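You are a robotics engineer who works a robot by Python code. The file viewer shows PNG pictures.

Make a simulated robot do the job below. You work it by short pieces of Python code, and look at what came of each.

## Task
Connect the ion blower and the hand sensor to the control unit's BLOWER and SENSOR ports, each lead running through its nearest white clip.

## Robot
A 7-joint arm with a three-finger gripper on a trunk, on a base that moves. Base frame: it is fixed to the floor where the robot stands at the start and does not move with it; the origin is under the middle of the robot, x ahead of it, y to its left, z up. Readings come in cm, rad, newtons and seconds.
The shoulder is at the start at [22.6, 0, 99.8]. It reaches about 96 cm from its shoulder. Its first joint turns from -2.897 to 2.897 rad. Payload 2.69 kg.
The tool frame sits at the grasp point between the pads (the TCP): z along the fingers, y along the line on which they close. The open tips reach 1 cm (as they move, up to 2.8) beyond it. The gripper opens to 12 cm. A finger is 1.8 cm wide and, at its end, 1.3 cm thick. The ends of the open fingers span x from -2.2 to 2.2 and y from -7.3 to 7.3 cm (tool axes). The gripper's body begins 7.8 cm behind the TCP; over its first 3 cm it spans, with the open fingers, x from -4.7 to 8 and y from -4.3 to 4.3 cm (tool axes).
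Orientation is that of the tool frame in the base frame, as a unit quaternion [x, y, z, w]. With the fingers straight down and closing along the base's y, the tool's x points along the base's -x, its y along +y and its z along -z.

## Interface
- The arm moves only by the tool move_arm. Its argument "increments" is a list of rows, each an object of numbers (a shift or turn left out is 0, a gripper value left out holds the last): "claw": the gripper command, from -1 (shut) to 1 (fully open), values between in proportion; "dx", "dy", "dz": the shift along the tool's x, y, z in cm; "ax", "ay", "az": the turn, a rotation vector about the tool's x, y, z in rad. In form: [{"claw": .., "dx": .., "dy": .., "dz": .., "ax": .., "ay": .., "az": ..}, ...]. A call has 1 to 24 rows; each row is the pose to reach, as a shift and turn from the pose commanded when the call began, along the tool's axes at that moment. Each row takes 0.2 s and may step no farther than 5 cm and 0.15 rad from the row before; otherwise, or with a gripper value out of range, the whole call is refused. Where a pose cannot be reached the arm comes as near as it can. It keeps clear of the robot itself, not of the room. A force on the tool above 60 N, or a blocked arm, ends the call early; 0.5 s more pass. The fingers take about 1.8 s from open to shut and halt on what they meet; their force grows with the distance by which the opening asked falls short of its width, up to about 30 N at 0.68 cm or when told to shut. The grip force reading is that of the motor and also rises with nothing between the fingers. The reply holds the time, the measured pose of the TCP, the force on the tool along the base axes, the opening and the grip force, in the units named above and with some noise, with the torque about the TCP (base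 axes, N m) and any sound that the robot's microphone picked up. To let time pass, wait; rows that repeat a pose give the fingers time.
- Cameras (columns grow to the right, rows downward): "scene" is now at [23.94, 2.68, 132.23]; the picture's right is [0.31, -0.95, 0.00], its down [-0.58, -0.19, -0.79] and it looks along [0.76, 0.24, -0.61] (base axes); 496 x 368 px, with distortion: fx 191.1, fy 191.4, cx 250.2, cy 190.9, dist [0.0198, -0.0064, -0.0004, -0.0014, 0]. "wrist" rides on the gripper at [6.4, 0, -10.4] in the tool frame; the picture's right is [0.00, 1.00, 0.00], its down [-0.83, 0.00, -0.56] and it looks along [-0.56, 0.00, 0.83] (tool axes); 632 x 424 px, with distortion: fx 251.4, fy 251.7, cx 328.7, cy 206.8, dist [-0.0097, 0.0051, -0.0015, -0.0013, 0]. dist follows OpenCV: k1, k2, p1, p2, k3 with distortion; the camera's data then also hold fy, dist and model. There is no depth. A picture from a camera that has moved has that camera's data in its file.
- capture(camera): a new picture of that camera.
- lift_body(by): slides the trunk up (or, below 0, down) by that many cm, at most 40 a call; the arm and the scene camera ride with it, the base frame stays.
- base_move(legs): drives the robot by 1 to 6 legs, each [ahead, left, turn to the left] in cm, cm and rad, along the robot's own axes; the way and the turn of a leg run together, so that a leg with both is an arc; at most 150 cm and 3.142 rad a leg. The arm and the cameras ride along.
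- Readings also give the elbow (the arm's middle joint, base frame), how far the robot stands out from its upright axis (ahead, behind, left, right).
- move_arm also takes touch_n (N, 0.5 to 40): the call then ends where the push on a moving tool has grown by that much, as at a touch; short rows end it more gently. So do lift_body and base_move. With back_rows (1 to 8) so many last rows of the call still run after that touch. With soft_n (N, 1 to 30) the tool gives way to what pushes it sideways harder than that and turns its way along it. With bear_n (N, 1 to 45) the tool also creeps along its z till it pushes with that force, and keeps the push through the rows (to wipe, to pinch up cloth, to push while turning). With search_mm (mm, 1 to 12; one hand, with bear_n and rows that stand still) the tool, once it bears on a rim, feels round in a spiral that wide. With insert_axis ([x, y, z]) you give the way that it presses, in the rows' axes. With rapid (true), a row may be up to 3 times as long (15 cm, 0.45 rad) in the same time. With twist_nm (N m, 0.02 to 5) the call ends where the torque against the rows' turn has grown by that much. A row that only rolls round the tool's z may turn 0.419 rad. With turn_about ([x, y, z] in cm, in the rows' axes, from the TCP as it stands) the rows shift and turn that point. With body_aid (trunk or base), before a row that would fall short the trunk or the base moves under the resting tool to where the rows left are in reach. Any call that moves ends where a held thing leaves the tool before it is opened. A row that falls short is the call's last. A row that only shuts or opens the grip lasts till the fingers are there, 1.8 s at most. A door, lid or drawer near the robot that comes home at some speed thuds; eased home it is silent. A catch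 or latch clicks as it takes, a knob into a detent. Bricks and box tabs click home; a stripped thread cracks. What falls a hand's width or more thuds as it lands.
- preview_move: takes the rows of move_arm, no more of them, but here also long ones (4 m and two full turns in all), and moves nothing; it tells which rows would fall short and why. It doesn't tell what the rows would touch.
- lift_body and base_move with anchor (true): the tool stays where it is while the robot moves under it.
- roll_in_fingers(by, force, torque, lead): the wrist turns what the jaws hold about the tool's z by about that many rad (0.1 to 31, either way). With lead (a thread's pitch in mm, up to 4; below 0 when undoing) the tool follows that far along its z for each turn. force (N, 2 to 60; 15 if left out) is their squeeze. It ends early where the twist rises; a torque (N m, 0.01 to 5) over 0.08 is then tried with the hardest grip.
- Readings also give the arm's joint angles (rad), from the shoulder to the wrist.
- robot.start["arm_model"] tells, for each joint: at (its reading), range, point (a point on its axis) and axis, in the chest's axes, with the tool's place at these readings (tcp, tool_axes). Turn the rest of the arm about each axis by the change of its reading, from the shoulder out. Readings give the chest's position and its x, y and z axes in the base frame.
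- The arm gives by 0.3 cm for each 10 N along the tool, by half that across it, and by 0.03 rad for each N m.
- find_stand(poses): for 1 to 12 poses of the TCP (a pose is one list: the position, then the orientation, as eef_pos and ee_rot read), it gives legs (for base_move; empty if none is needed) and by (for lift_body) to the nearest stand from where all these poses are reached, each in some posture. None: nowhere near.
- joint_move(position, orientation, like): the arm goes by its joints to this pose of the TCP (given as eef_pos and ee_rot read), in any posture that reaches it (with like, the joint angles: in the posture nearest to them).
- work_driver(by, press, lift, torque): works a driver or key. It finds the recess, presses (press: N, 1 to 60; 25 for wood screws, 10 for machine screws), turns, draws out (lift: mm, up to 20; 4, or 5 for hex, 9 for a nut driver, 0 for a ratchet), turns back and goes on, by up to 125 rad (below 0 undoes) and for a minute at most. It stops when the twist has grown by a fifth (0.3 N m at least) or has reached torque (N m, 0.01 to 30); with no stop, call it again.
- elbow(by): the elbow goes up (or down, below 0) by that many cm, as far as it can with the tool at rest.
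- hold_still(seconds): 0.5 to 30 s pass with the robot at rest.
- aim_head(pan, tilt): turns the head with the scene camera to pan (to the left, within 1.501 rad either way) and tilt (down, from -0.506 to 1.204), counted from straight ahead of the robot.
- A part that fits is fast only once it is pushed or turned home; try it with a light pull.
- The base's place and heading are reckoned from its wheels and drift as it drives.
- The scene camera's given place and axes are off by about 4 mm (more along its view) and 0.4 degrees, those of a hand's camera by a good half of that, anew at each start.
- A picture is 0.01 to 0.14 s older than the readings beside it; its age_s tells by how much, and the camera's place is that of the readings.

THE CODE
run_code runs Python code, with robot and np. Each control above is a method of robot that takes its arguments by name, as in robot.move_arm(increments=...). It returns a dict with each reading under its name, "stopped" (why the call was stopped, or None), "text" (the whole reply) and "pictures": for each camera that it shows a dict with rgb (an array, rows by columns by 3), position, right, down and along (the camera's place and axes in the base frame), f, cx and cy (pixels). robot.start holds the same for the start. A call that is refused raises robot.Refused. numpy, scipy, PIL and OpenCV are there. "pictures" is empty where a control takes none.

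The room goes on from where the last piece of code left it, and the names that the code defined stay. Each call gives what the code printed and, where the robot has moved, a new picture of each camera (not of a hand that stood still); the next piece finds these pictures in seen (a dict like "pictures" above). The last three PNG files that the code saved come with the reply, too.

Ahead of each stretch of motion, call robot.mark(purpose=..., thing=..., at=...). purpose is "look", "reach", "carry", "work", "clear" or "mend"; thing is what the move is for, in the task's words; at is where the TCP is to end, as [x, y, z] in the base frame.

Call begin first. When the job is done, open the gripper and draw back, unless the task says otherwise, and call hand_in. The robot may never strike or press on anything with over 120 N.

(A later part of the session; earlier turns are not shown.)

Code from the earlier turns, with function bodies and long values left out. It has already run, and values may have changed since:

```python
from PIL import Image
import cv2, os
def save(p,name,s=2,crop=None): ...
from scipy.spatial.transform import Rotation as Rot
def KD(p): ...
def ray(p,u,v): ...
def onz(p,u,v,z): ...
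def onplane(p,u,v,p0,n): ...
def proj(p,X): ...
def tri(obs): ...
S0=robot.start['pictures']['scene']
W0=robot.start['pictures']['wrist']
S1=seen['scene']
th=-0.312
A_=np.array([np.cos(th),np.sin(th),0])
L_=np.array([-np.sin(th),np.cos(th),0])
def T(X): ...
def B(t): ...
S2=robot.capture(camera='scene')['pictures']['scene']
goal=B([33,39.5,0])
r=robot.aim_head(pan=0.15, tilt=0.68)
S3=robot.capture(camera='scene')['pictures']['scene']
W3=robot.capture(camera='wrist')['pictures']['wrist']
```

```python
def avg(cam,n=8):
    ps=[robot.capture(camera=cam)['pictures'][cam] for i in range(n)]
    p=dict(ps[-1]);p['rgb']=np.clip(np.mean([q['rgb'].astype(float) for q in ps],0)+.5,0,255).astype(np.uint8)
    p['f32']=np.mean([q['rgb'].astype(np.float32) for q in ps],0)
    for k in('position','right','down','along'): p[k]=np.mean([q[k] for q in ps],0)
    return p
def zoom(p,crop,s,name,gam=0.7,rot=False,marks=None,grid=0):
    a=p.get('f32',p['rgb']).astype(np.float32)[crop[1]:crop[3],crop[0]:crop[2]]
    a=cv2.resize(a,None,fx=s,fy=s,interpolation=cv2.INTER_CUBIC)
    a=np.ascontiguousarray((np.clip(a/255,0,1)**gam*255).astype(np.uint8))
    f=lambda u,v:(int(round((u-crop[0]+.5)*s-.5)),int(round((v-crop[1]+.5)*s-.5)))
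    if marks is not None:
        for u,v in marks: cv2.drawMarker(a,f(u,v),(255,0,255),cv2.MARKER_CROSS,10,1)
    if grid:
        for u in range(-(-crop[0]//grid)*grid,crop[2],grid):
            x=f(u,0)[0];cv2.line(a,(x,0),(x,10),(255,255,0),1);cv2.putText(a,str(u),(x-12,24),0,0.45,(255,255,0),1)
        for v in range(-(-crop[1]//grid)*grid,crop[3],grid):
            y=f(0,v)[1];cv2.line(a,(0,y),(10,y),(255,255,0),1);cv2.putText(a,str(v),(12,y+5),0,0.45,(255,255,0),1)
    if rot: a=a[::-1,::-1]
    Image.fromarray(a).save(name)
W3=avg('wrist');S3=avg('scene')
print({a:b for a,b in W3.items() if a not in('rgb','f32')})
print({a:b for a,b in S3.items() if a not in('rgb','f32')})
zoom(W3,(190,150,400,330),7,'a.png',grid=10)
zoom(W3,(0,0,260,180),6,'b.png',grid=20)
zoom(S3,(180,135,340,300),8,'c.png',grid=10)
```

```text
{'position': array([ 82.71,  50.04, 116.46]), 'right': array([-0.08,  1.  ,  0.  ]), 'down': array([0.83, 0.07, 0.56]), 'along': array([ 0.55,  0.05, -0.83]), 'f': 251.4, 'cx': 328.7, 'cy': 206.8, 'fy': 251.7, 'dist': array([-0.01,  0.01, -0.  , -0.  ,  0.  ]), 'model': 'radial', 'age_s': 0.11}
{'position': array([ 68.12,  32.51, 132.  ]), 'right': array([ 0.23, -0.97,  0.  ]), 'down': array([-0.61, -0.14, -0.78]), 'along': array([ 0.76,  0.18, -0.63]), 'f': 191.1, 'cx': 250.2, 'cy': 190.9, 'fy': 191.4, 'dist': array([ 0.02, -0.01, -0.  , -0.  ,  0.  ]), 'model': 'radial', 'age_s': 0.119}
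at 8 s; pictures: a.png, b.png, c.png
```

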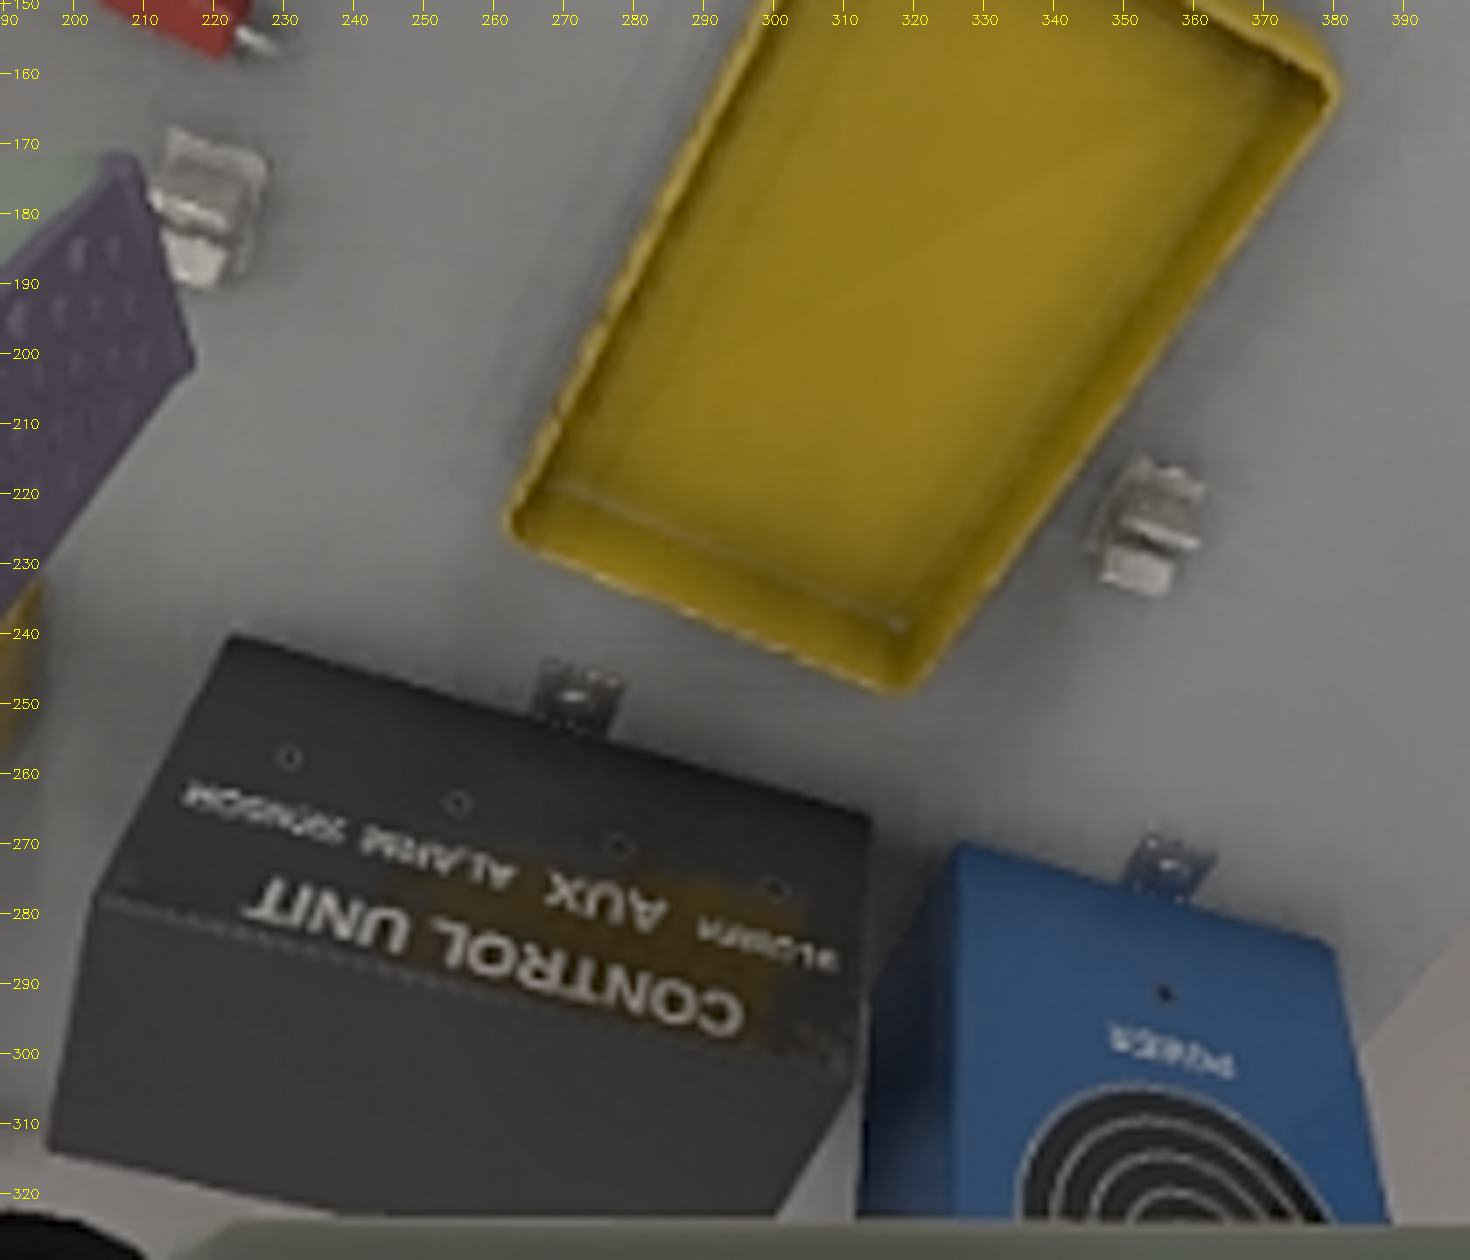

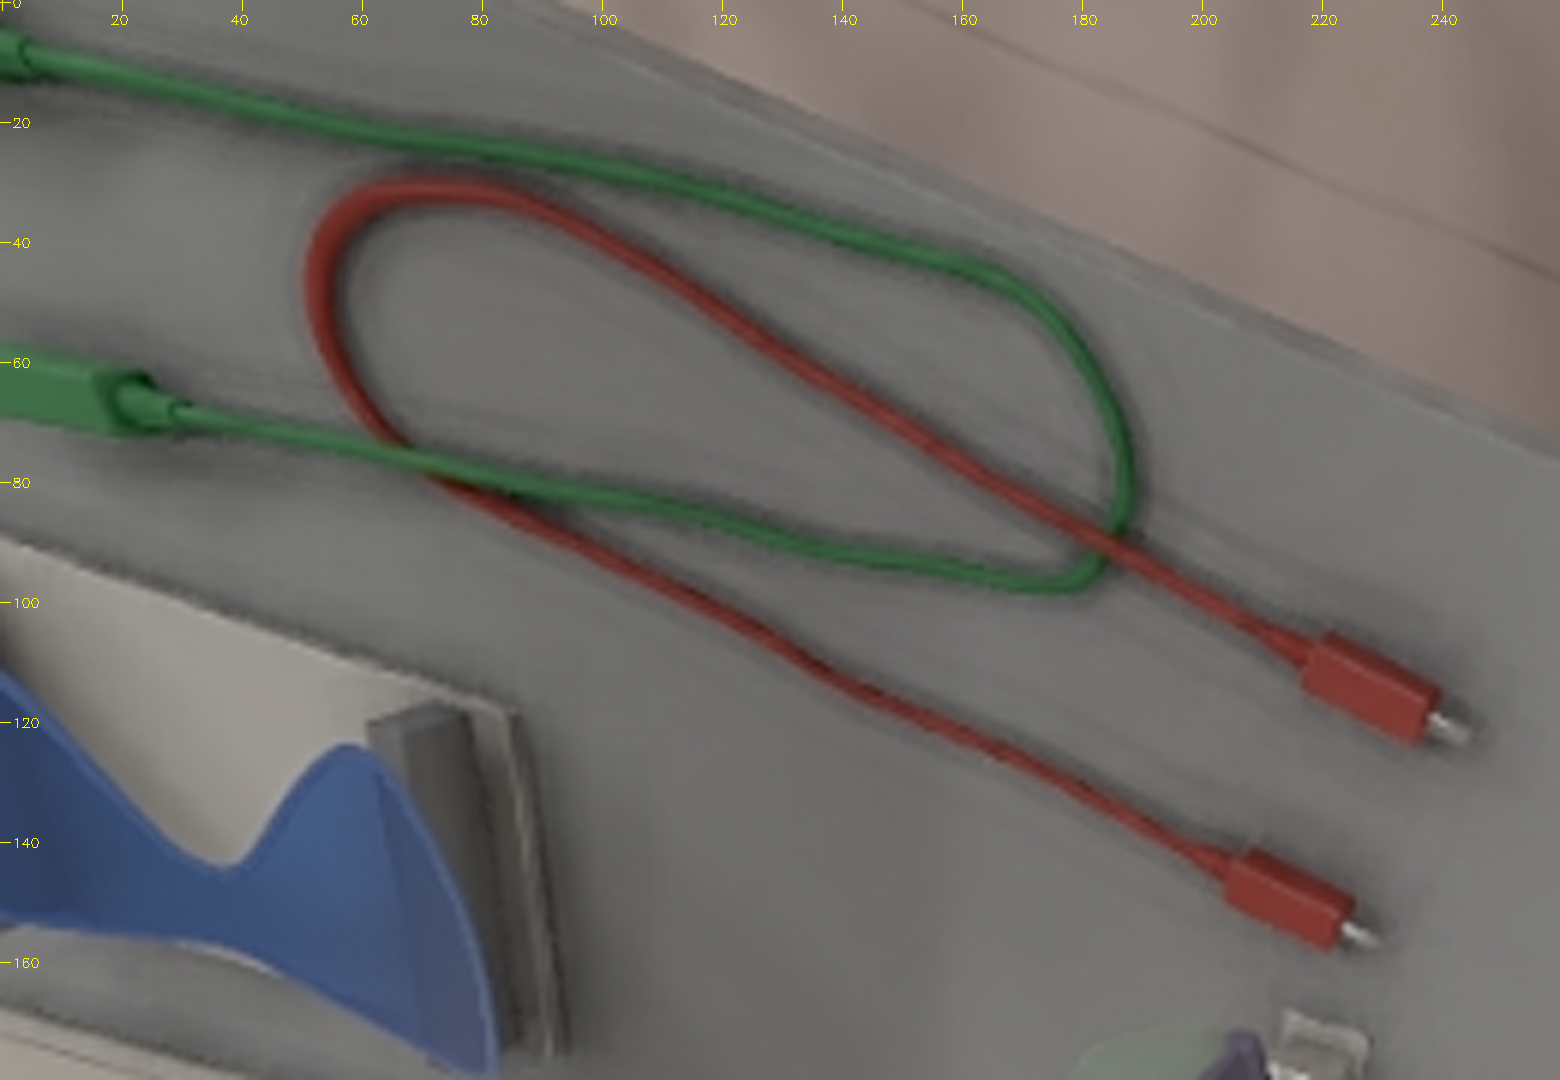

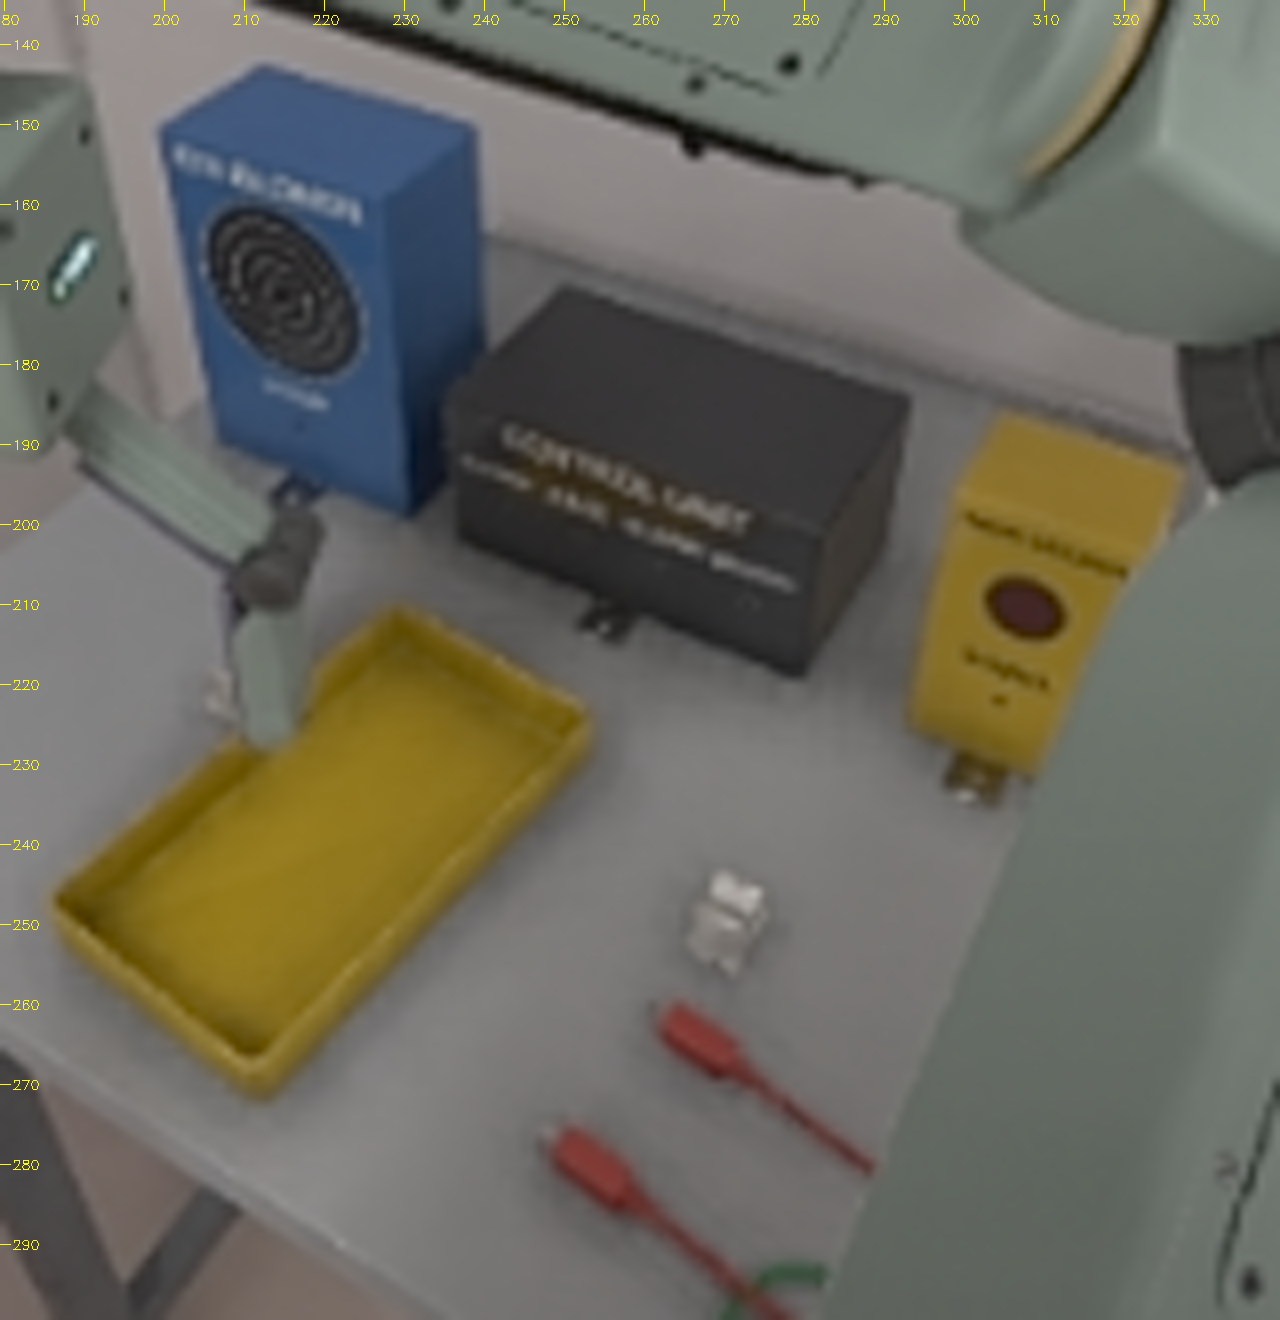

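```python
pts=dict(bl_sock=((355.8,291.3),(217,187.5)),bl_br=((326.5,270),(230.8,199)),bl_bl=((379.5,284.5),(206.5,189.5)),
cu_br=((222.5,240.3),(279.5,219)),cu_bl=((313.8,266.5),(236.8,202)),cu_tr=((202.5,278),(282,201.5)),cu_trb=((196.3,313.7),(293,184.3)),cu_screw=((271.6,249),(255,212.7)),
sens_port=((230.7,257.5),(273.5,209.8)),clipR_far=((217,187),(271.3,245.3)),red_far=((213.5,149),(266.5,264.3)),red_near=((228,114.5),(253.3,280.3)),
tray_nl=((380,162),(186.5,247)),tray_fr=((262,224),(253,224.5)),tray_fl=((318,248),(229,210.5)))
for n,(w,s) in pts.items():
    X,e=tri([(W3,*w),(S3,*s)]);print(n,X,T(X),e)
```

```text
bl_sock [122.75  58.61  85.51] [98.83 93.46 85.51] [[0.2, 1.4], [0.0, 0.6]]
bl_br [121.3   52.77  81.88] [99.25 87.46 81.88] [[0.0, 1.4], [-0.1, 0.7]]
bl_bl [123.89  63.96  82.64] [98.28 98.9  82.64] [[0.2, 1.3], [0.0, 0.6]]
cu_br [115.55  32.93  81.34] [99.86 66.81 81.34] [[-0.2, 1.5], [-0.2, 0.8]]
cu_bl [120.8   50.18  81.43] [99.57 84.84 81.43] [[-0.0, 0.7], [-0.0, 0.4]]
cu_tr [115.44  32.89  90.05] [99.77 66.74 90.05] [[-0.0, 0.6], [-0.0, 0.3]]
cu_trb [125.32  29.91  90.12] [110.09  66.94  90.12] [[-0.0, 1.4], [0.0, 0.6]]
cu_screw [116.55  42.01  81.6 ] [98.03 75.76 81.6 ] [[-0.1, 0.8], [-0.1, 0.4]]
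sens_port [116.34  35.4   84.68] [99.85 69.41 84.68] [[-0.1, 1.2], [-0.1, 0.6]]
clipR_far [103.51  34.2   82.21] [88.01 64.32 82.21] [[-0.3, 1.1], [-0.2, 0.6]]
red_far [97.29 34.62 81.91] [81.96 62.81 81.91] [[-0.2, 0.6], [-0.2, 0.3]]
red_near [92.28 37.29 81.59] [76.38 63.81 81.59] [[-0.0, 0.1], [-0.0, 0.0]]
tray_nl [96.55 58.42 83.54] [73.95 85.23 83.54] [[-0.1, 0.2], [-0.1, 0.1]]
tray_fr [109.06  41.14  83.7 ] [91.17 72.64 83.7 ] [[-0.2, 1.0], [-0.1, 0.5]]
tray_fl [113.07  50.66  84.21] [92.06 82.92 84.21] [[-0.1, 0.6], [-0.1, 0.3]]
at 8 s; pictures: none, as the robot has not moved
```

```python
def topview(p,z,ar,lr,s,name,gam=0.7,lines=True):
    aa=np.arange(ar[1],ar[0],-1/s);ll=np.arange(lr[1],lr[0],-1/s)
    Lg,Ag=np.meshgrid(ll,aa)
    X=Ag[...,None]*A_+Lg[...,None]*L_+np.array([0,0,z])
    C=X.reshape(-1,3)-p['position'];x=C@p['right'];y=C@p['down'];w=C@p['along']
    x=x/w;y=y/w;k1,k2,p1,p2,k3=p['dist'];r2=x*x+y*y;k=1+k1*r2+k2*r2*r2
    u=p['f']*(x*k+2*p1*x*y+p2*(r2+2*x*x))+p['cx'];v=p['fy']*(y*k+p1*(r2+2*y*y)+2*p2*x*y)+p['cy']
    u[(w<=0)|(r2>4)]=-9
    im=cv2.remap(p.get('f32',p['rgb']).astype(np.float32),u.reshape(Ag.shape).astype(np.float32),v.reshape(Ag.shape).astype(np.float32),cv2.INTER_CUBIC)
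    im=np.ascontiguousarray((np.clip(im/255,0,1)**gam*255).astype(np.uint8))
    st=5 if s<40 else 1
    for a in range(int(np.ceil(ar[0]/st))*st,int(ar[1])+1,st):
        y=int((ar[1]-a)*s);cv2.putText(im,str(a),(2,y+4),0,0.45,(255,255,0),1)
        for l in range(int(np.ceil(lr[0]/st))*st,int(lr[1])+1,st):
            x=int((lr[1]-l)*s)
            if lines: cv2.drawMarker(im,(x,y),(0,255,255),cv2.MARKER_CROSS,5,1)
            cv2.putText(im,str(l),(x-8,12),0,0.45,(255,255,0),1)
    Image.fromarray(im).save(name)
topview(W3,81.2,(62,105),(28,105),19,'a.png')
red=[(216,108),(185,90),(150,72),(120,52),(92,35),(70,31),(57,36),(53,48),(57,63),(68,76),(100,93),(140,113),(175,129),(203,145)]
grn=[(3,9),(40,17),(80,24),(120,32),(160,44),(175,54),(185,69),(187,84),(180,95),(165,96),(130,89),(100,82),(60,73),(22,66)]
for c in(red,grn):
    P=np.array([T(onz(W3,u,v,81.3)) for u,v in c]);print(P[:,:2].round(1).tolist(),np.linalg.norm(np.diff(P,axis=0),axis=1).sum())
# camera in tool frame
CT=dict(position=np.array([6.4,0,-10.4]),right=np.array([0,1.,0]),down=np.array([-.8309,0,-.5565]),along=np.array([-.5565,0,.8309]),f=251.4,fy=251.7,cx=328.7,cy=206.8,dist=W3['dist'])
r=robot.capture(camera='wrist');print(r.keys())
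Rt=Rot.from_quat(r['ee_rot']).as_matrix();p=r['pictures']['wrist']
print(Rt.T@(p['position']-r['eef_pos']),Rt.T@p['right'],Rt.T@p['down'],Rt.T@p['along'])
for n,(u,v,y) in dict(th_near=(524/2.5,433/2.5,-6),th_far=(545/2.5,503/2.5,-6),f1a=(1140/2.5,376/2.5,6),f1b=(1117/2.5,453/2.5,6),f2a=(1105/2.5,492/2.5,6),f2b=(1086/2.5,556/2.5,6),f2base=(1197/2.5,722/2.5,6)).items():
    print(n,onplane(CT,u,v,[0,y,0],[0,1,0]))
```

```text
[[76.2, 62.1], [75.5, 58.1], [75.1, 53.9], [74.2, 50.6], [73.6, 47.7], [74.1, 45.4], [75.3, 44.0], [76.8, 43.4], [78.4, 43.5], [79.5, 44.5], [80.1, 48.0], [80.8, 52.8], [81.3, 57.3], [82.1, 61.2]] 40.437021113693774
[[74.8, 39.1], [74.0, 42.6], [73.0, 46.6], [72.0, 50.7], [71.5, 54.9], [71.9, 56.6], [73.0, 57.9], [74.7, 58.3], [76.4, 57.6], [77.3, 55.8], [78.1, 51.6], [78.7, 48.1], [79.5, 43.7], [80.4, 39.6]] 41.6358794893006
dict_keys(['stopped', 'text', 'taken', 'pictures'])
Traceback (most recent call last):
  File "code9", line 28, in <module>
    Rt=Rot.from_quat(r['ee_rot']).as_matrix();p=r['pictures']['wrist']
                     ~^^^^^^^^^^
KeyError: 'ee_rot'
at 8 s; pictures: a.png
```

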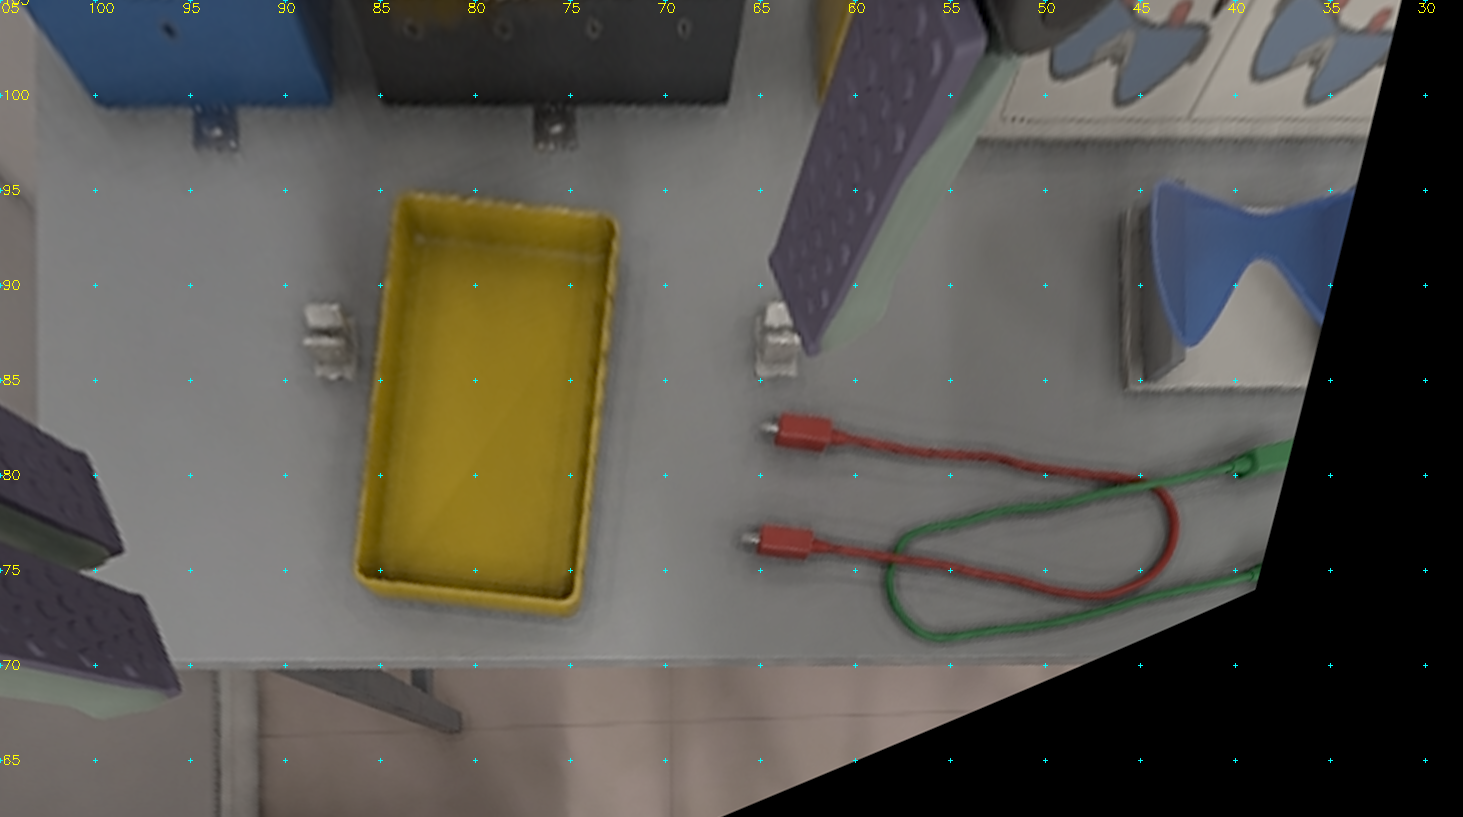

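```python
st=robot.start;Rt=Rot.from_quat(st['ee_rot']).as_matrix();p=W0
CT=dict(position=Rt.T@(p['position']-st['eef_pos']),right=Rt.T@p['right'],down=Rt.T@p['down'],along=Rt.T@p['along'],f=251.4,fy=251.7,cx=328.7,cy=206.8,dist=W3['dist'])
np.set_printoptions(precision=3)
print(CT)
for n,(u,v,y) in dict(th_near=(524/2.5,433/2.5,-6),th_far=(545/2.5,503/2.5,-6),f1a=(1140/2.5,376/2.5,6),f1b=(1117/2.5,453/2.5,6),f2a=(1105/2.5,492/2.5,6),f2b=(1086/2.5,556/2.5,6),f2base=(1197/2.5,722/2.5,6)).items():
    print(n,onplane(CT,u,v,[0,y,0],[0,1,0]))
Z_=np.array([0,0,1.])
def ori(yaw,tilt):
    # yaw: direction the plug points, from table's a axis toward l; tilt: fingers lean that way
    f=np.cos(yaw)*A_+np.sin(yaw)*L_
    z=-Z_*np.cos(tilt)+f*np.sin(tilt); x=-f*np.cos(tilt)-Z_*np.sin(tilt)
    return np.stack([x,np.cross(z,x),z],1)
last=r0=robot.hold_still(seconds=0.5)
print(last['text'])
def cur(): return np.array(last['eef_pos'],float),Rot.from_quat(last['ee_rot']).as_matrix()
def row(P0,R0,P,R,claw=None):
    d=R0.T@(P-P0);w=Rot.from_matrix(R0.T@R).as_rotvec()
    o=dict(dx=float(d[0]),dy=float(d[1]),dz=float(d[2]),ax=float(w[0]),ay=float(w[1]),az=float(w[2]))
    if claw is not None:o['claw']=float(claw)
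    return o
P0,R0=cur()
d=np.radians
tests=[((82,60,93),90,15),((82,62,84),90,15),((94,58,88),0,15),((81,39,84),-90,15),((95,82,88),0,15),((76,63,84),90,15),((95,69,88),0,15),((75,38,84),-90,15),((95,93.5,88),0,15)]
print(robot.find_stand(poses=[list(B(t))+list(Rot.from_matrix(ori(d(y),d(ti))).as_quat()) for t,y,ti in tests]))
zoom(W0,(260,255,430,335),8,'a.png',grid=10)
zoom(W3,(70,160,230,345),6,'b.png',grid=10)
zoom(W3,(420,135,610,330),6,'c.png',grid=10)
```

```text
{'position': array([  6.349,  -0.03 , -10.453]), 'right': array([ 0.005,  1.   , -0.002]), 'down': array([-0.832,  0.004, -0.555]), 'along': array([-0.555,  0.004,  0.832]), 'f': 251.4, 'fy': 251.7, 'cx': 328.7, 'cy': 206.8, 'dist': array([-0.01 ,  0.005, -0.002, -0.001,  0.   ])}
th_near [ 0.677 -6.     1.066]
th_far [-1.026 -6.     1.111]
f1a [2.042 6.    0.808]
f1b [0.414 6.    0.81 ]
f2a [-0.517  6.     0.823]
f2b [-2.202  6.     0.817]
f2base [-1.852  6.    -4.003]
time: 8.0
eef_pos: [88.99, 50.71, 106.06]
ee_rot: [-0.038, 0.999, 0.0, 0.001]
wrist_force: [0.3, -0.2, -0.1]
mean force: [0.15, -0.47, -0.17]
wrist_torque: [0.01, 0.01, 0.03]
grip_width: 11.99
gripper_force: 0.0
joint angles: [0.513, 1.902, -0.843, 2.094, -0.869, 1.963, -1.288]
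elbow: [97.84, 19.48, 113.88]
trunk travel left (down, up): [-57.5, 3.8]
robot x, y, heading: [44.37, 29.6, 0.072]
stands out: [60.3, 30.6, 30.6, 30.6]
chest position: [56.62, 30.34, 99.77]
chest axes: [[0.997, 0.0775, 0.0], [-0.0775, 0.997, 0.0], [0.0, 0.0, 1.0]]
head pan, tilt: [0.152, 0.681]
{'stopped': None, 'text': 'legs: []\nby: -10.0', 'legs': [], 'by': -10.0, 'pictures': {}}
at 8 s; pictures: scene, wrist, a.png, b.png, c.png
```

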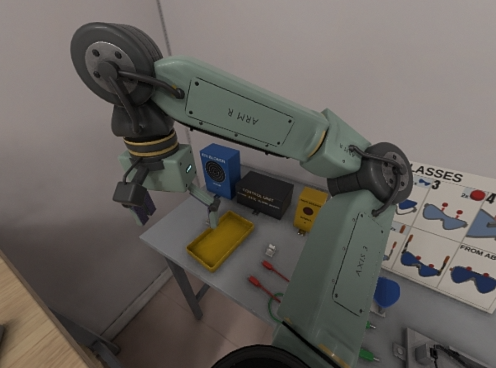

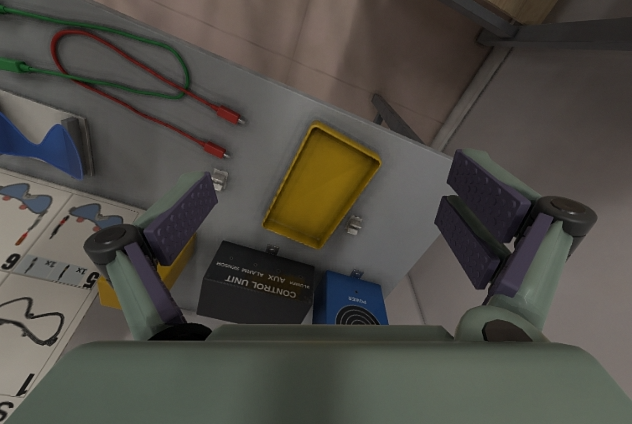

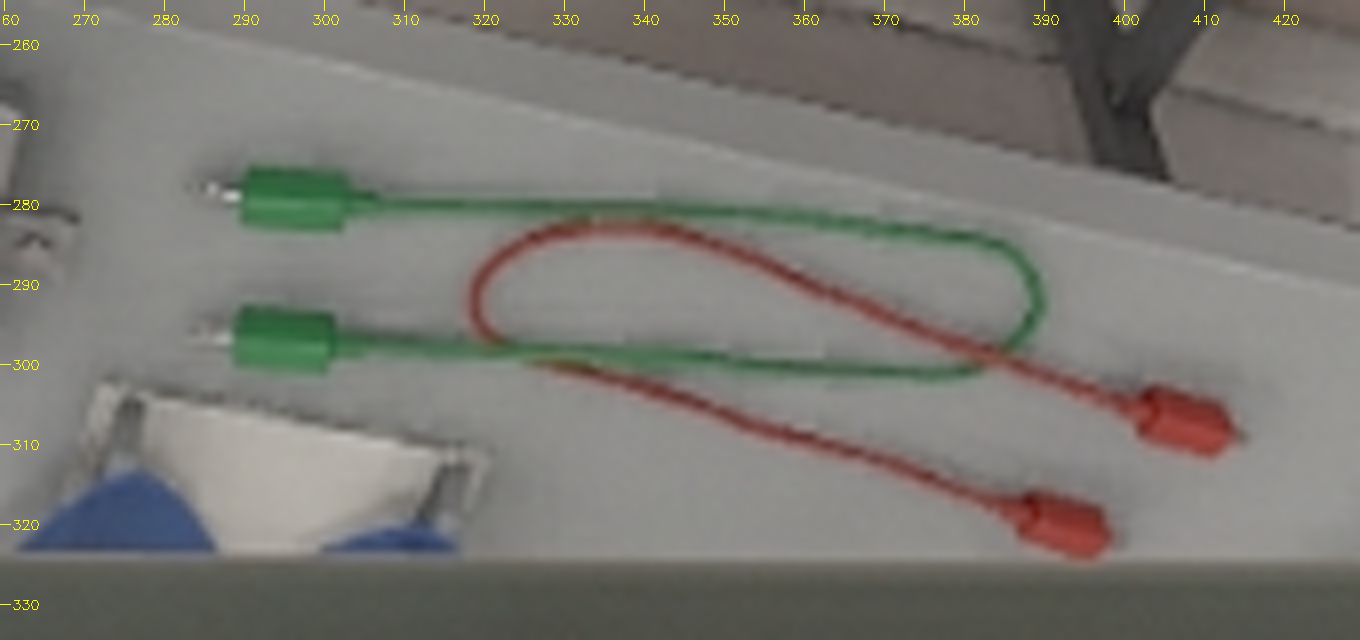

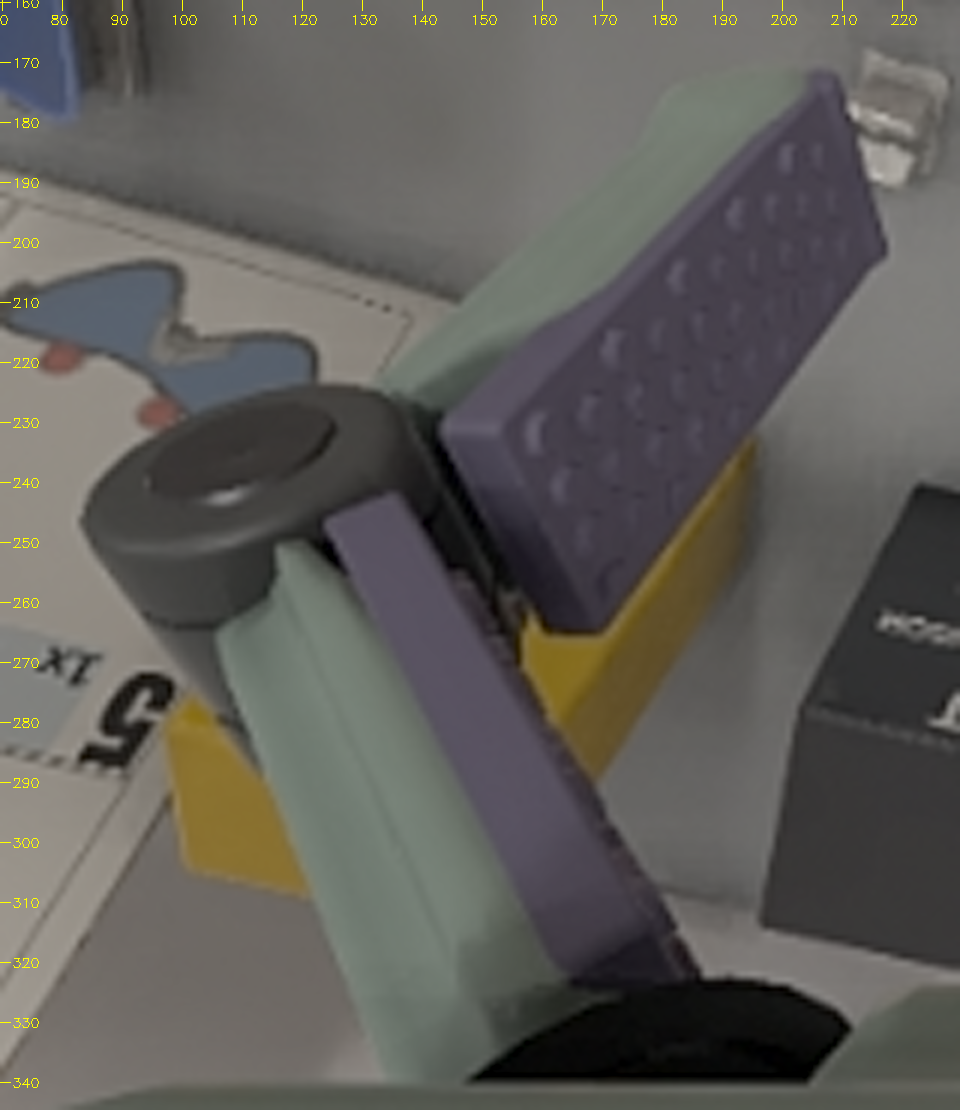

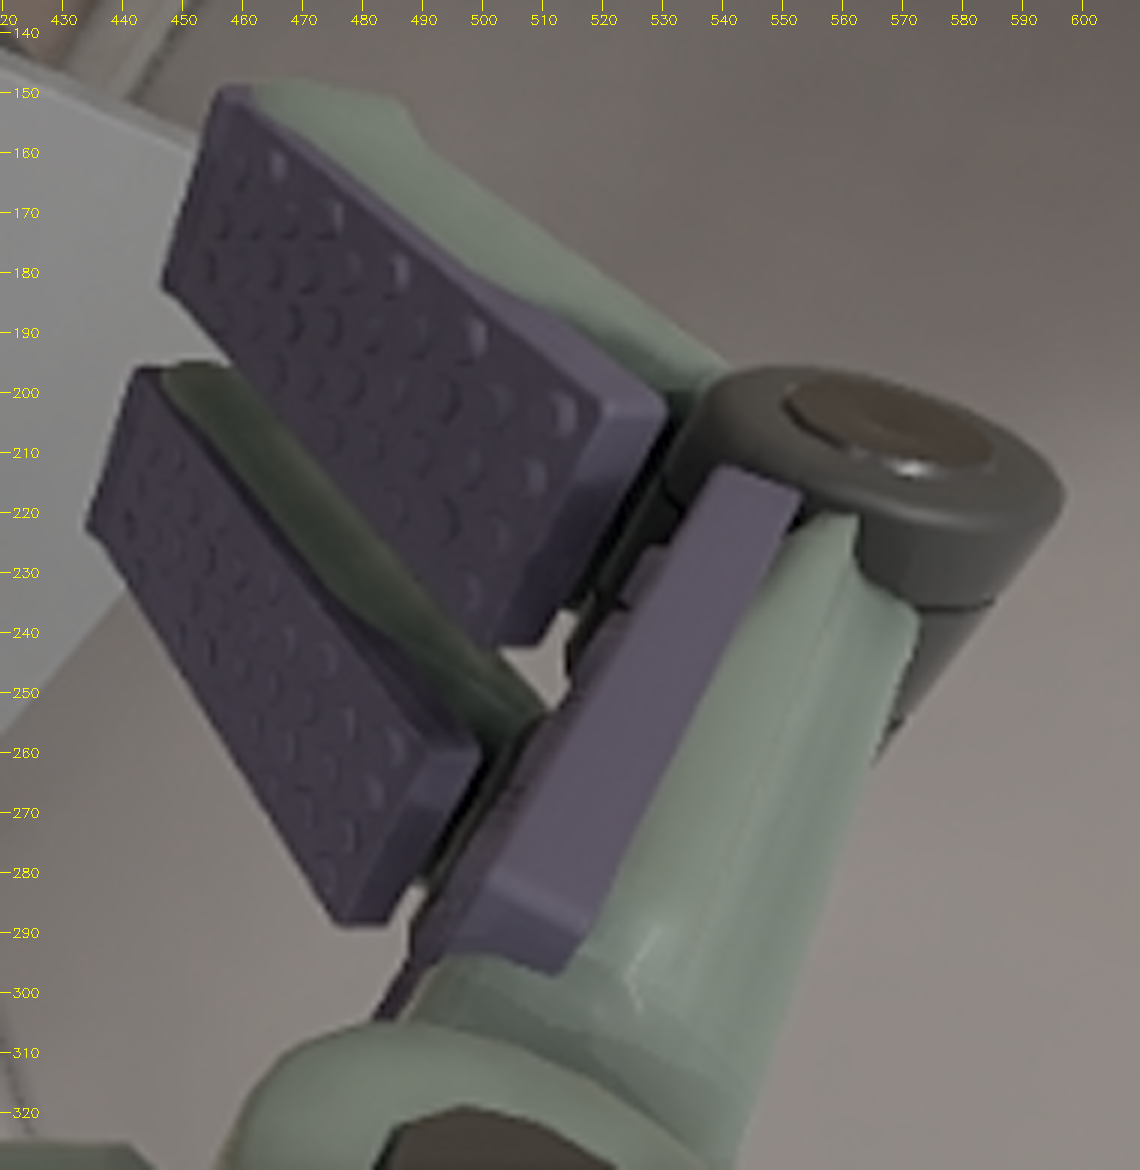

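```python
from scipy.optimize import least_squares
AM=robot.start['arm_model']
def fk(q,rd=None):
    rd=rd or last
    M=np.eye(4);pts=[]
    for i in range(7):
        p=np.array(AM['point'][i]);ax=np.array(AM['axis'][i]);ax=ax/np.linalg.norm(ax)
        pts.append(M[:3,:3]@p+M[:3,3])
        R=Rot.from_rotvec(ax*(q[i]-AM['at'][i])).as_matrix();N=np.eye(4);N[:3,:3]=R;N[:3,3]=p-R@p
        M=M@N
    C=np.array(rd['chest axes']).T;c=np.array(rd['chest position'])
    return C@(M[:3,:3]@np.array(AM['tcp'])+M[:3,3])+c, C@M[:3,:3]@np.array(AM['tool_axes']).T, [C@p+c for p in pts]
lo,hi=np.array(AM['range']).T
def ik(P,R,q0,rd=None):
    def f(q):
        p,r,_=fk(q,rd);return np.r_[p-P,30*Rot.from_matrix(r.T@R).as_rotvec(),0.05*(q-q0)]
    s=least_squares(f,np.clip(q0,lo+1e-3,hi-1e-3),bounds=(lo,hi));return s.x,np.linalg.norm(s.fun[:6])
np.set_printoptions(precision=2)
q=np.array(last['joint angles']);print(fk(q)[0],fk(q)[2][3],'shoulder',T(fk(q)[2][1]))
tests=[((82,60,93),90,6),((82,62,84),90,6),((94,58,88),0,6),((81,39,84),-90,6),((95,82,88),0,6),((76,63,84),90,6),((95,69,88),0,6),((75,38,84),-90,13),((95,93.5,88),0,13),((78,64,84),90,0),((78,88,84),90,0),((86.5,91,84),-90,0)]
for t,y,ti in tests:
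    q,e=ik(B(t),ori(d(y),d(ti)),q);print(t,y,q,round(e,2),T(fk(q)[2][3]),robot.find_stand(poses=[list(B(t))+list(Rot.from_matrix(ori(d(y),d(ti))).as_quat())])['text'].replace('\n',' '))
for n,(u,v) in dict(sens_tl=(299,196),sens_bl=(293,225.5),sens_sock=(304.3,221.8),bl_tl=(199.3,150.5),bl_tr=(228,159),cu_tr=(282,201.5)).items():
    print(n,T(onplane(S3,u,v,B([99.6,0,0]),A_)))
```

```text
[ 88.97  50.73 106.03] [ 97.88  19.47 113.69] shoulder [53.82 50.05 99.77]
(82, 60, 93) 90 [ 1.14  1.43 -0.92  2.38 -1.19  2.01 -3.  ] 0.89 [82.07 27.64 96.89] legs: [] by: 0.0
(82, 62, 84) 90 [ 1.13  1.23 -1.14  2.47 -1.47  2.01 -3.  ] 1.25 [81.48 29.26 89.23] legs: [] by: 0.0
(94, 58, 88) 0 [ 1.17  1.4  -1.13  2.16 -1.58  2.01 -1.83] 0.0 [81.55 27.3  95.1 ] legs: [] by: 0.0
(81, 39, 84) -90 [ 1.88  1.39 -1.23  2.5  -1.46  2.01 -0.58] 0.0 [60.17 14.83 94.56] legs: [] by: 0.0
(95, 82, 88) 0 [ 0.56  1.61 -1.31  1.75 -1.59  1.82 -1.58] 0.0 [ 89.8   47.13 102.17] legs: [] by: 0.0
(76, 63, 84) 90 [ 1.19  1.49 -1.23  2.57 -1.33  1.72 -2.93] 1.22 [81.29 26.58 98.  ] legs: [] by: -10.0
(95, 69, 88) 0 [ 0.95  1.7  -1.34  2.01 -1.46  1.71 -1.68] 0.0 [ 85.8   34.02 105.15] legs: [] by: 0.0
(75, 38, 84) -90 [ 2.12  2.16 -1.4   2.57 -1.2   1.35 -0.74] 3.08 [ 52.56  20.36 120.39] legs: [] by: -10.0
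(95, 93.5, 88) 0 [ 0.27  1.93 -1.67  1.5  -1.43  1.5  -1.54] 0.0 [ 86.96  57.46 112.24] legs: [] by: 0.0
(78, 64, 84) 90 [ 1.12  1.62 -1.3   2.51 -1.32  1.69 -2.91] 0.0 [ 82.75  28.5  102.48] legs: [] by: 0.0
(78, 88, 84) 90 [ 0.38  1.68 -1.44  1.97 -1.42  1.65 -2.72] 0.0 [ 89.52  53.87 104.22] legs: [] by: 0.0
(86.5, 91, 84) -90 [-0.19  2.16 -2.57  0.99 -2.86 -1.64 -3.  ] 36.6 [ 79.11  68.93 117.45] legs: [] by: 0.0
sens_tl [99.6  61.71 94.86]
sens_bl [99.6  61.64 81.64]
sens_sock [99.6  58.35 85.41]
bl_tl [ 99.6  100.26  99.58]
bl_tr [99.6  87.42 99.87]
cu_tr [99.6  66.69 90.33]
at 8 s; pictures: scene, wrist
```

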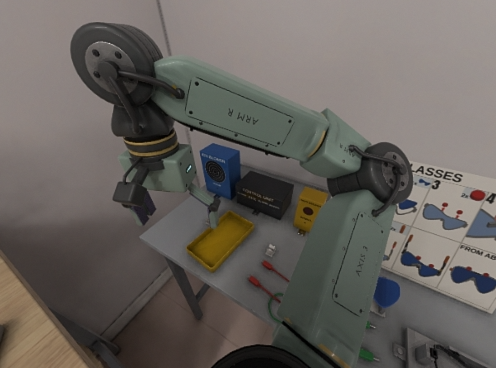

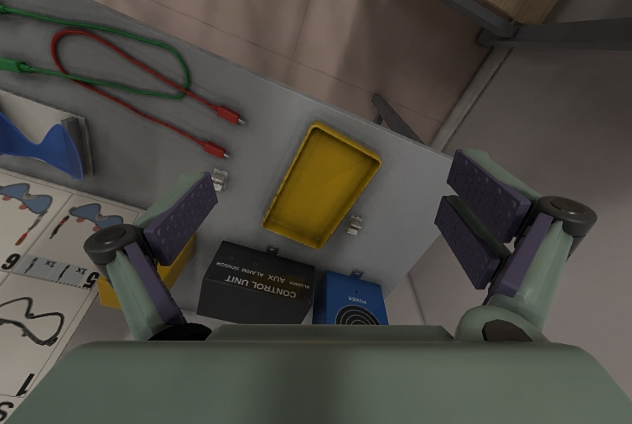

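```python
def rd_at(a,l,h,z):
    c=B([a,l,0])+12.5*np.array([np.cos(h),np.sin(h),0])+[0,0,z]
    return {'chest position':c,'chest axes':[[np.cos(h),np.sin(h),0],[-np.sin(h),np.cos(h),0],[0,0,1]]}
def ikm(P,R,q0,rd,ez=100):
    def f(q):
        p,r,pt=fk(q,rd)
        m=np.minimum(q-lo,hi-q)
        return np.r_[10*(p-P),300*Rot.from_matrix(r.T@R).as_rotvec(),3*np.maximum(0.35-m,0)**2*10,0.3*max(ez-pt[3][2],0)]
    s=least_squares(f,np.clip(q0,lo+1e-3,hi-1e-3),bounds=(lo,hi),max_nfev=60);q=s.x
    m=np.minimum(q-lo,hi-q)
    return q,np.linalg.norm(s.fun[:6])/10,m.min(),m.argmin()+1,fk(q,rd)[2][3][2]
tests=[((82,60,91),96,6),((82,62,84),96,6),((94,58,88),0,6),((81,39,84),-77,6),((95,82,88),0,6),((76,63,84),95,6),((75,39,84),-78,13),((95,93.5,88),0,13),((78,64,84),90,0),((86.5,91,84),90,0)]
print(T([44.37,29.6,0]))
for (a,l,h,z) in [(33.1,41.8,0.077,99.8),(26,41.8,0.077,99.8),(26,41.8,0.077,103),(26,41.8,0.077,96),(26,41.8,0.4,99.8),(29,41.8,0.4,99.8),(26,36,0.077,99.8),(24,43,0.2,99.8)]:
    rd=rd_at(a,l,h,z);q=np.array([1.0,1.6,-1.3,2.2,-1.3,1.7,-2.5]);o=[]
    for t,y,ti in tests:
        q0=np.array([1.0,1.6,-1.3,2.2,-1.3,1.7,-1.6-d(y)*.7])
        q,e,m,j,ez=ikm(B(t),ori(d(y),d(ti)),q0,rd);o.append(f"{e:.1f}/{m:.2f}j{j}/{ez:.0f}")
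    print((a,l,h,z),' '.join(o))
```

```text
[33.14 41.79  0.  ]
(33.1, 41.8, 0.077, 99.8) 3.1/0.00j6/96 3.2/0.00j6/90 0.0/0.35j6/106 0.0/0.05j4/110 0.0/0.35j6/107 1.2/0.00j4/95 4.1/0.00j4/111 0.0/0.35j6/108 0.0/0.05j4/99 0.0/0.05j7/101
(26, 41.8, 0.077, 99.8) 7.4/0.00j6/97 7.3/0.00j7/92 0.0/0.35j6/106 0.0/0.26j4/107 0.0/0.35j6/107 3.1/0.00j6/90 0.0/0.04j4/109 0.0/0.35j6/106 1.4/0.00j7/93 3.2/0.00j7/102
(26, 41.8, 0.077, 103) 7.6/0.00j6/98 7.8/0.00j7/99 0.0/0.35j6/106 0.0/0.24j4/109 0.0/0.35j6/107 3.8/0.00j7/92 0.0/0.03j4/112 0.0/0.38j6/107 1.9/0.00j7/96 3.1/0.00j7/105
(26, 41.8, 0.077, 96) 7.2/0.00j6/96 6.8/0.00j6/91 0.0/0.35j2/106 0.0/0.29j4/106 0.0/0.33j6/106 2.5/0.00j6/89 0.0/0.08j4/107 0.0/0.34j2/105 1.0/0.00j6/92 3.3/0.00j7/98
(26, 41.8, 0.4, 99.8) 12.2/0.00j6/98 11.9/0.00j6/93 0.0/0.35j6/105 0.0/0.35j6/105 0.0/0.35j6/106 7.9/0.00j6/92 0.0/0.21j4/109 0.0/0.37j6/106 6.0/0.00j7/94 5.3/0.00j7/102
(29, 41.8, 0.4, 99.8) 10.6/0.00j6/97 10.3/0.00j6/93 0.0/0.35j6/106 0.0/0.35j4/105 0.0/0.35j6/107 6.3/0.00j7/91 0.0/0.12j4/109 0.0/0.37j6/107 4.4/0.00j7/94 3.5/0.00j7/101
(26, 36, 0.077, 99.8) 5.3/0.00j7/96 5.5/0.00j7/91 0.0/0.35j6/106 0.0/0.23j4/107 0.0/0.35j6/107 1.2/0.00j7/90 0.0/0.02j4/110 0.0/0.35j6/106 0.0/0.00j7/99 3.9/0.00j7/103
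(24, 43, 0.2, 99.8) 10.8/0.00j6/97 10.6/0.00j7/93 0.0/0.35j6/106 0.0/0.35j6/105 0.0/0.35j6/107 6.5/0.00j7/92 0.0/0.16j4/109 0.0/0.35j6/106 4.7/0.00j7/94 4.9/0.00j7/102
at 8 s; pictures: none, as the robot has not moved
```

```python
tests+=[((80,86,84),-90,0),((86.5,61,84),90,0),((86.5,67.5,84),-90,0),((86.5,91,84),-90,0),((86.5,87.5,85),0,0)]
for (a,l,h,z) in [(33.1,41.8,0.077,99.8),(26,41.8,0.077,99.8),(24,41.8,0.077,99.8),(26,41.8,0.25,99.8),(27,41.8,0.4,99.8),(25,41.8,0.2,103)]:
    rd=rd_at(a,l,h,z);o=[]
    for t,y,ti in tests:
        q0=np.array([1.0,1.6,-1.3,2.2,1.8,-1.7,1.4-d(y)*.9])
        q,e,m,j,ez=ikm(B(t),ori(d(y),d(ti)),q0,rd);o.append(f"{e:.1f}/{m:.2f}j{j}/{ez:.0f}")
    print((a,l,h,z),' '.join(o))
```

```text
(33.1, 41.8, 0.077, 99.8) 0.0/0.17j4/106 0.0/0.11j4/102 0.0/0.35j6/106 0.0/0.05j4/108 0.0/0.35j6/107 1.2/0.00j4/100 4.1/0.00j4/109 0.0/0.35j6/108 0.0/0.05j4/103 0.0/0.41j6/106 6.2/0.00j2/119 0.0/0.24j4/104 0.4/0.00j2/120 2.6/0.00j2/119 0.0/0.38j2/108
(26, 41.8, 0.077, 99.8) 0.0/0.35j6/107 0.0/0.32j4/101 0.0/0.35j6/106 0.0/0.26j4/106 0.0/0.35j6/107 0.0/0.15j4/101 0.0/0.04j4/109 0.0/0.35j6/106 0.0/0.24j4/104 0.0/0.41j6/106 2.6/0.00j2/119 0.0/0.35j6/104 0.0/0.09j7/115 0.0/0.02j7/117 0.0/0.40j6/107
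(24, 41.8, 0.077, 99.8) 0.0/0.35j6/107 0.0/0.35j6/100 0.0/0.35j6/106 0.0/0.32j4/106 0.0/0.35j6/107 0.0/0.20j4/102 0.0/0.10j4/109 0.0/0.35j6/106 0.0/0.29j4/104 0.0/0.41j6/106 1.6/0.00j2/119 0.0/0.35j6/104 0.0/0.13j7/114 0.0/0.06j7/116 0.0/0.39j6/106
(26, 41.8, 0.25, 99.8) 0.0/0.35j6/107 0.0/0.35j4/100 0.0/0.35j6/106 0.0/0.34j4/106 0.0/0.35j6/107 0.0/0.17j4/101 0.0/0.12j4/109 0.0/0.35j6/106 0.0/0.25j4/104 0.0/0.35j6/104 1.7/0.00j2/119 0.0/0.35j6/104 0.0/0.16j7/113 0.0/0.04j7/116 0.0/0.35j6/105
(27, 41.8, 0.4, 99.8) 0.0/0.35j6/107 0.0/0.35j6/101 0.0/0.35j6/106 0.0/0.35j6/105 0.0/0.35j6/107 0.0/0.19j4/101 0.0/0.18j4/109 0.0/0.35j6/106 0.0/0.26j4/104 0.0/0.35j6/104 1.0/0.00j2/119 0.0/0.35j6/104 0.0/0.22j7/111 0.0/0.06j7/115 0.0/0.35j6/105
(25, 41.8, 0.2, 103) 0.0/0.35j6/107 0.0/0.35j6/101 0.0/0.35j6/106 0.0/0.33j4/106 0.0/0.35j6/107 0.0/0.17j4/104 0.0/0.11j4/112 0.0/0.38j6/107 0.0/0.25j4/105 0.0/0.36j6/105 1.5/0.00j2/122 0.0/0.35j6/104 0.0/0.15j7/116 0.0/0.06j7/119 0.0/0.38j6/106
at 8 s; pictures: none, as the robot has not moved
```

```python
robot.mark(purpose="reach", thing="red lead's far plug", at=[float(x) for x in B([82,62,84])])
last=robot.base_move(legs=[[-7.0,3.1,0.18]],anchor=True)
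print(last['text'])
print(T(list(last['robot x, y, heading'][:2])+[0]))
P=B([79,61,101]);R=ori(d(96),d(6))
q,e,m,j,ez=ikm(P,R,np.array([1.0,1.6,-1.3,2.2,1.8,-1.7,-0.1]),last,ez=110);print(q,e,m,j,ez)
try:
    last=robot.joint_move(position=[float(x) for x in P],orientation=[float(x) for x in Rot.from_matrix(R).as_quat()],like=[float(x) for x in q])
    print(last['text'])
except robot.Refused as ex: print('refused',ex)
```

```text
time: 10.1
eef_pos: [89.07, 50.95, 106.05]
ee_rot: [-0.042, 0.999, 0.001, -0.002]
wrist_force: [0.4, -0.2, 0.8]
wrist_torque: [0.01, 0.01, 0.02]
grip_width: 11.99
gripper_force: 0.0
joint angles: [0.897, 1.866, -0.885, 1.997, -0.96, 2.018, -1.616]
elbow: [87.37, 19.16, 111.96]
trunk travel left (down, up): [-57.3, 4.0]
robot x, y, heading: [36.92, 31.51, 0.26]
stands out: [60.5, 30.6, 30.6, 31.8]
chest position: [48.91, 34.66, 99.54]
chest axes: [[0.9664, 0.2572, -0.0001], [-0.2572, 0.9664, 0.0], [0.0001, 0.0, 1.0]]
head pan, tilt: [0.152, 0.681]
[25.47 41.32  0.  ]
[ 1.56  1.9  -1.04  2.06  2.17 -1.75 -0.43] 0.0005851765176906096 0.26002684787731 6 112.94765293569351
refused it found no way there; nothing moved
at 10 s; pictures: scene, wrist
```

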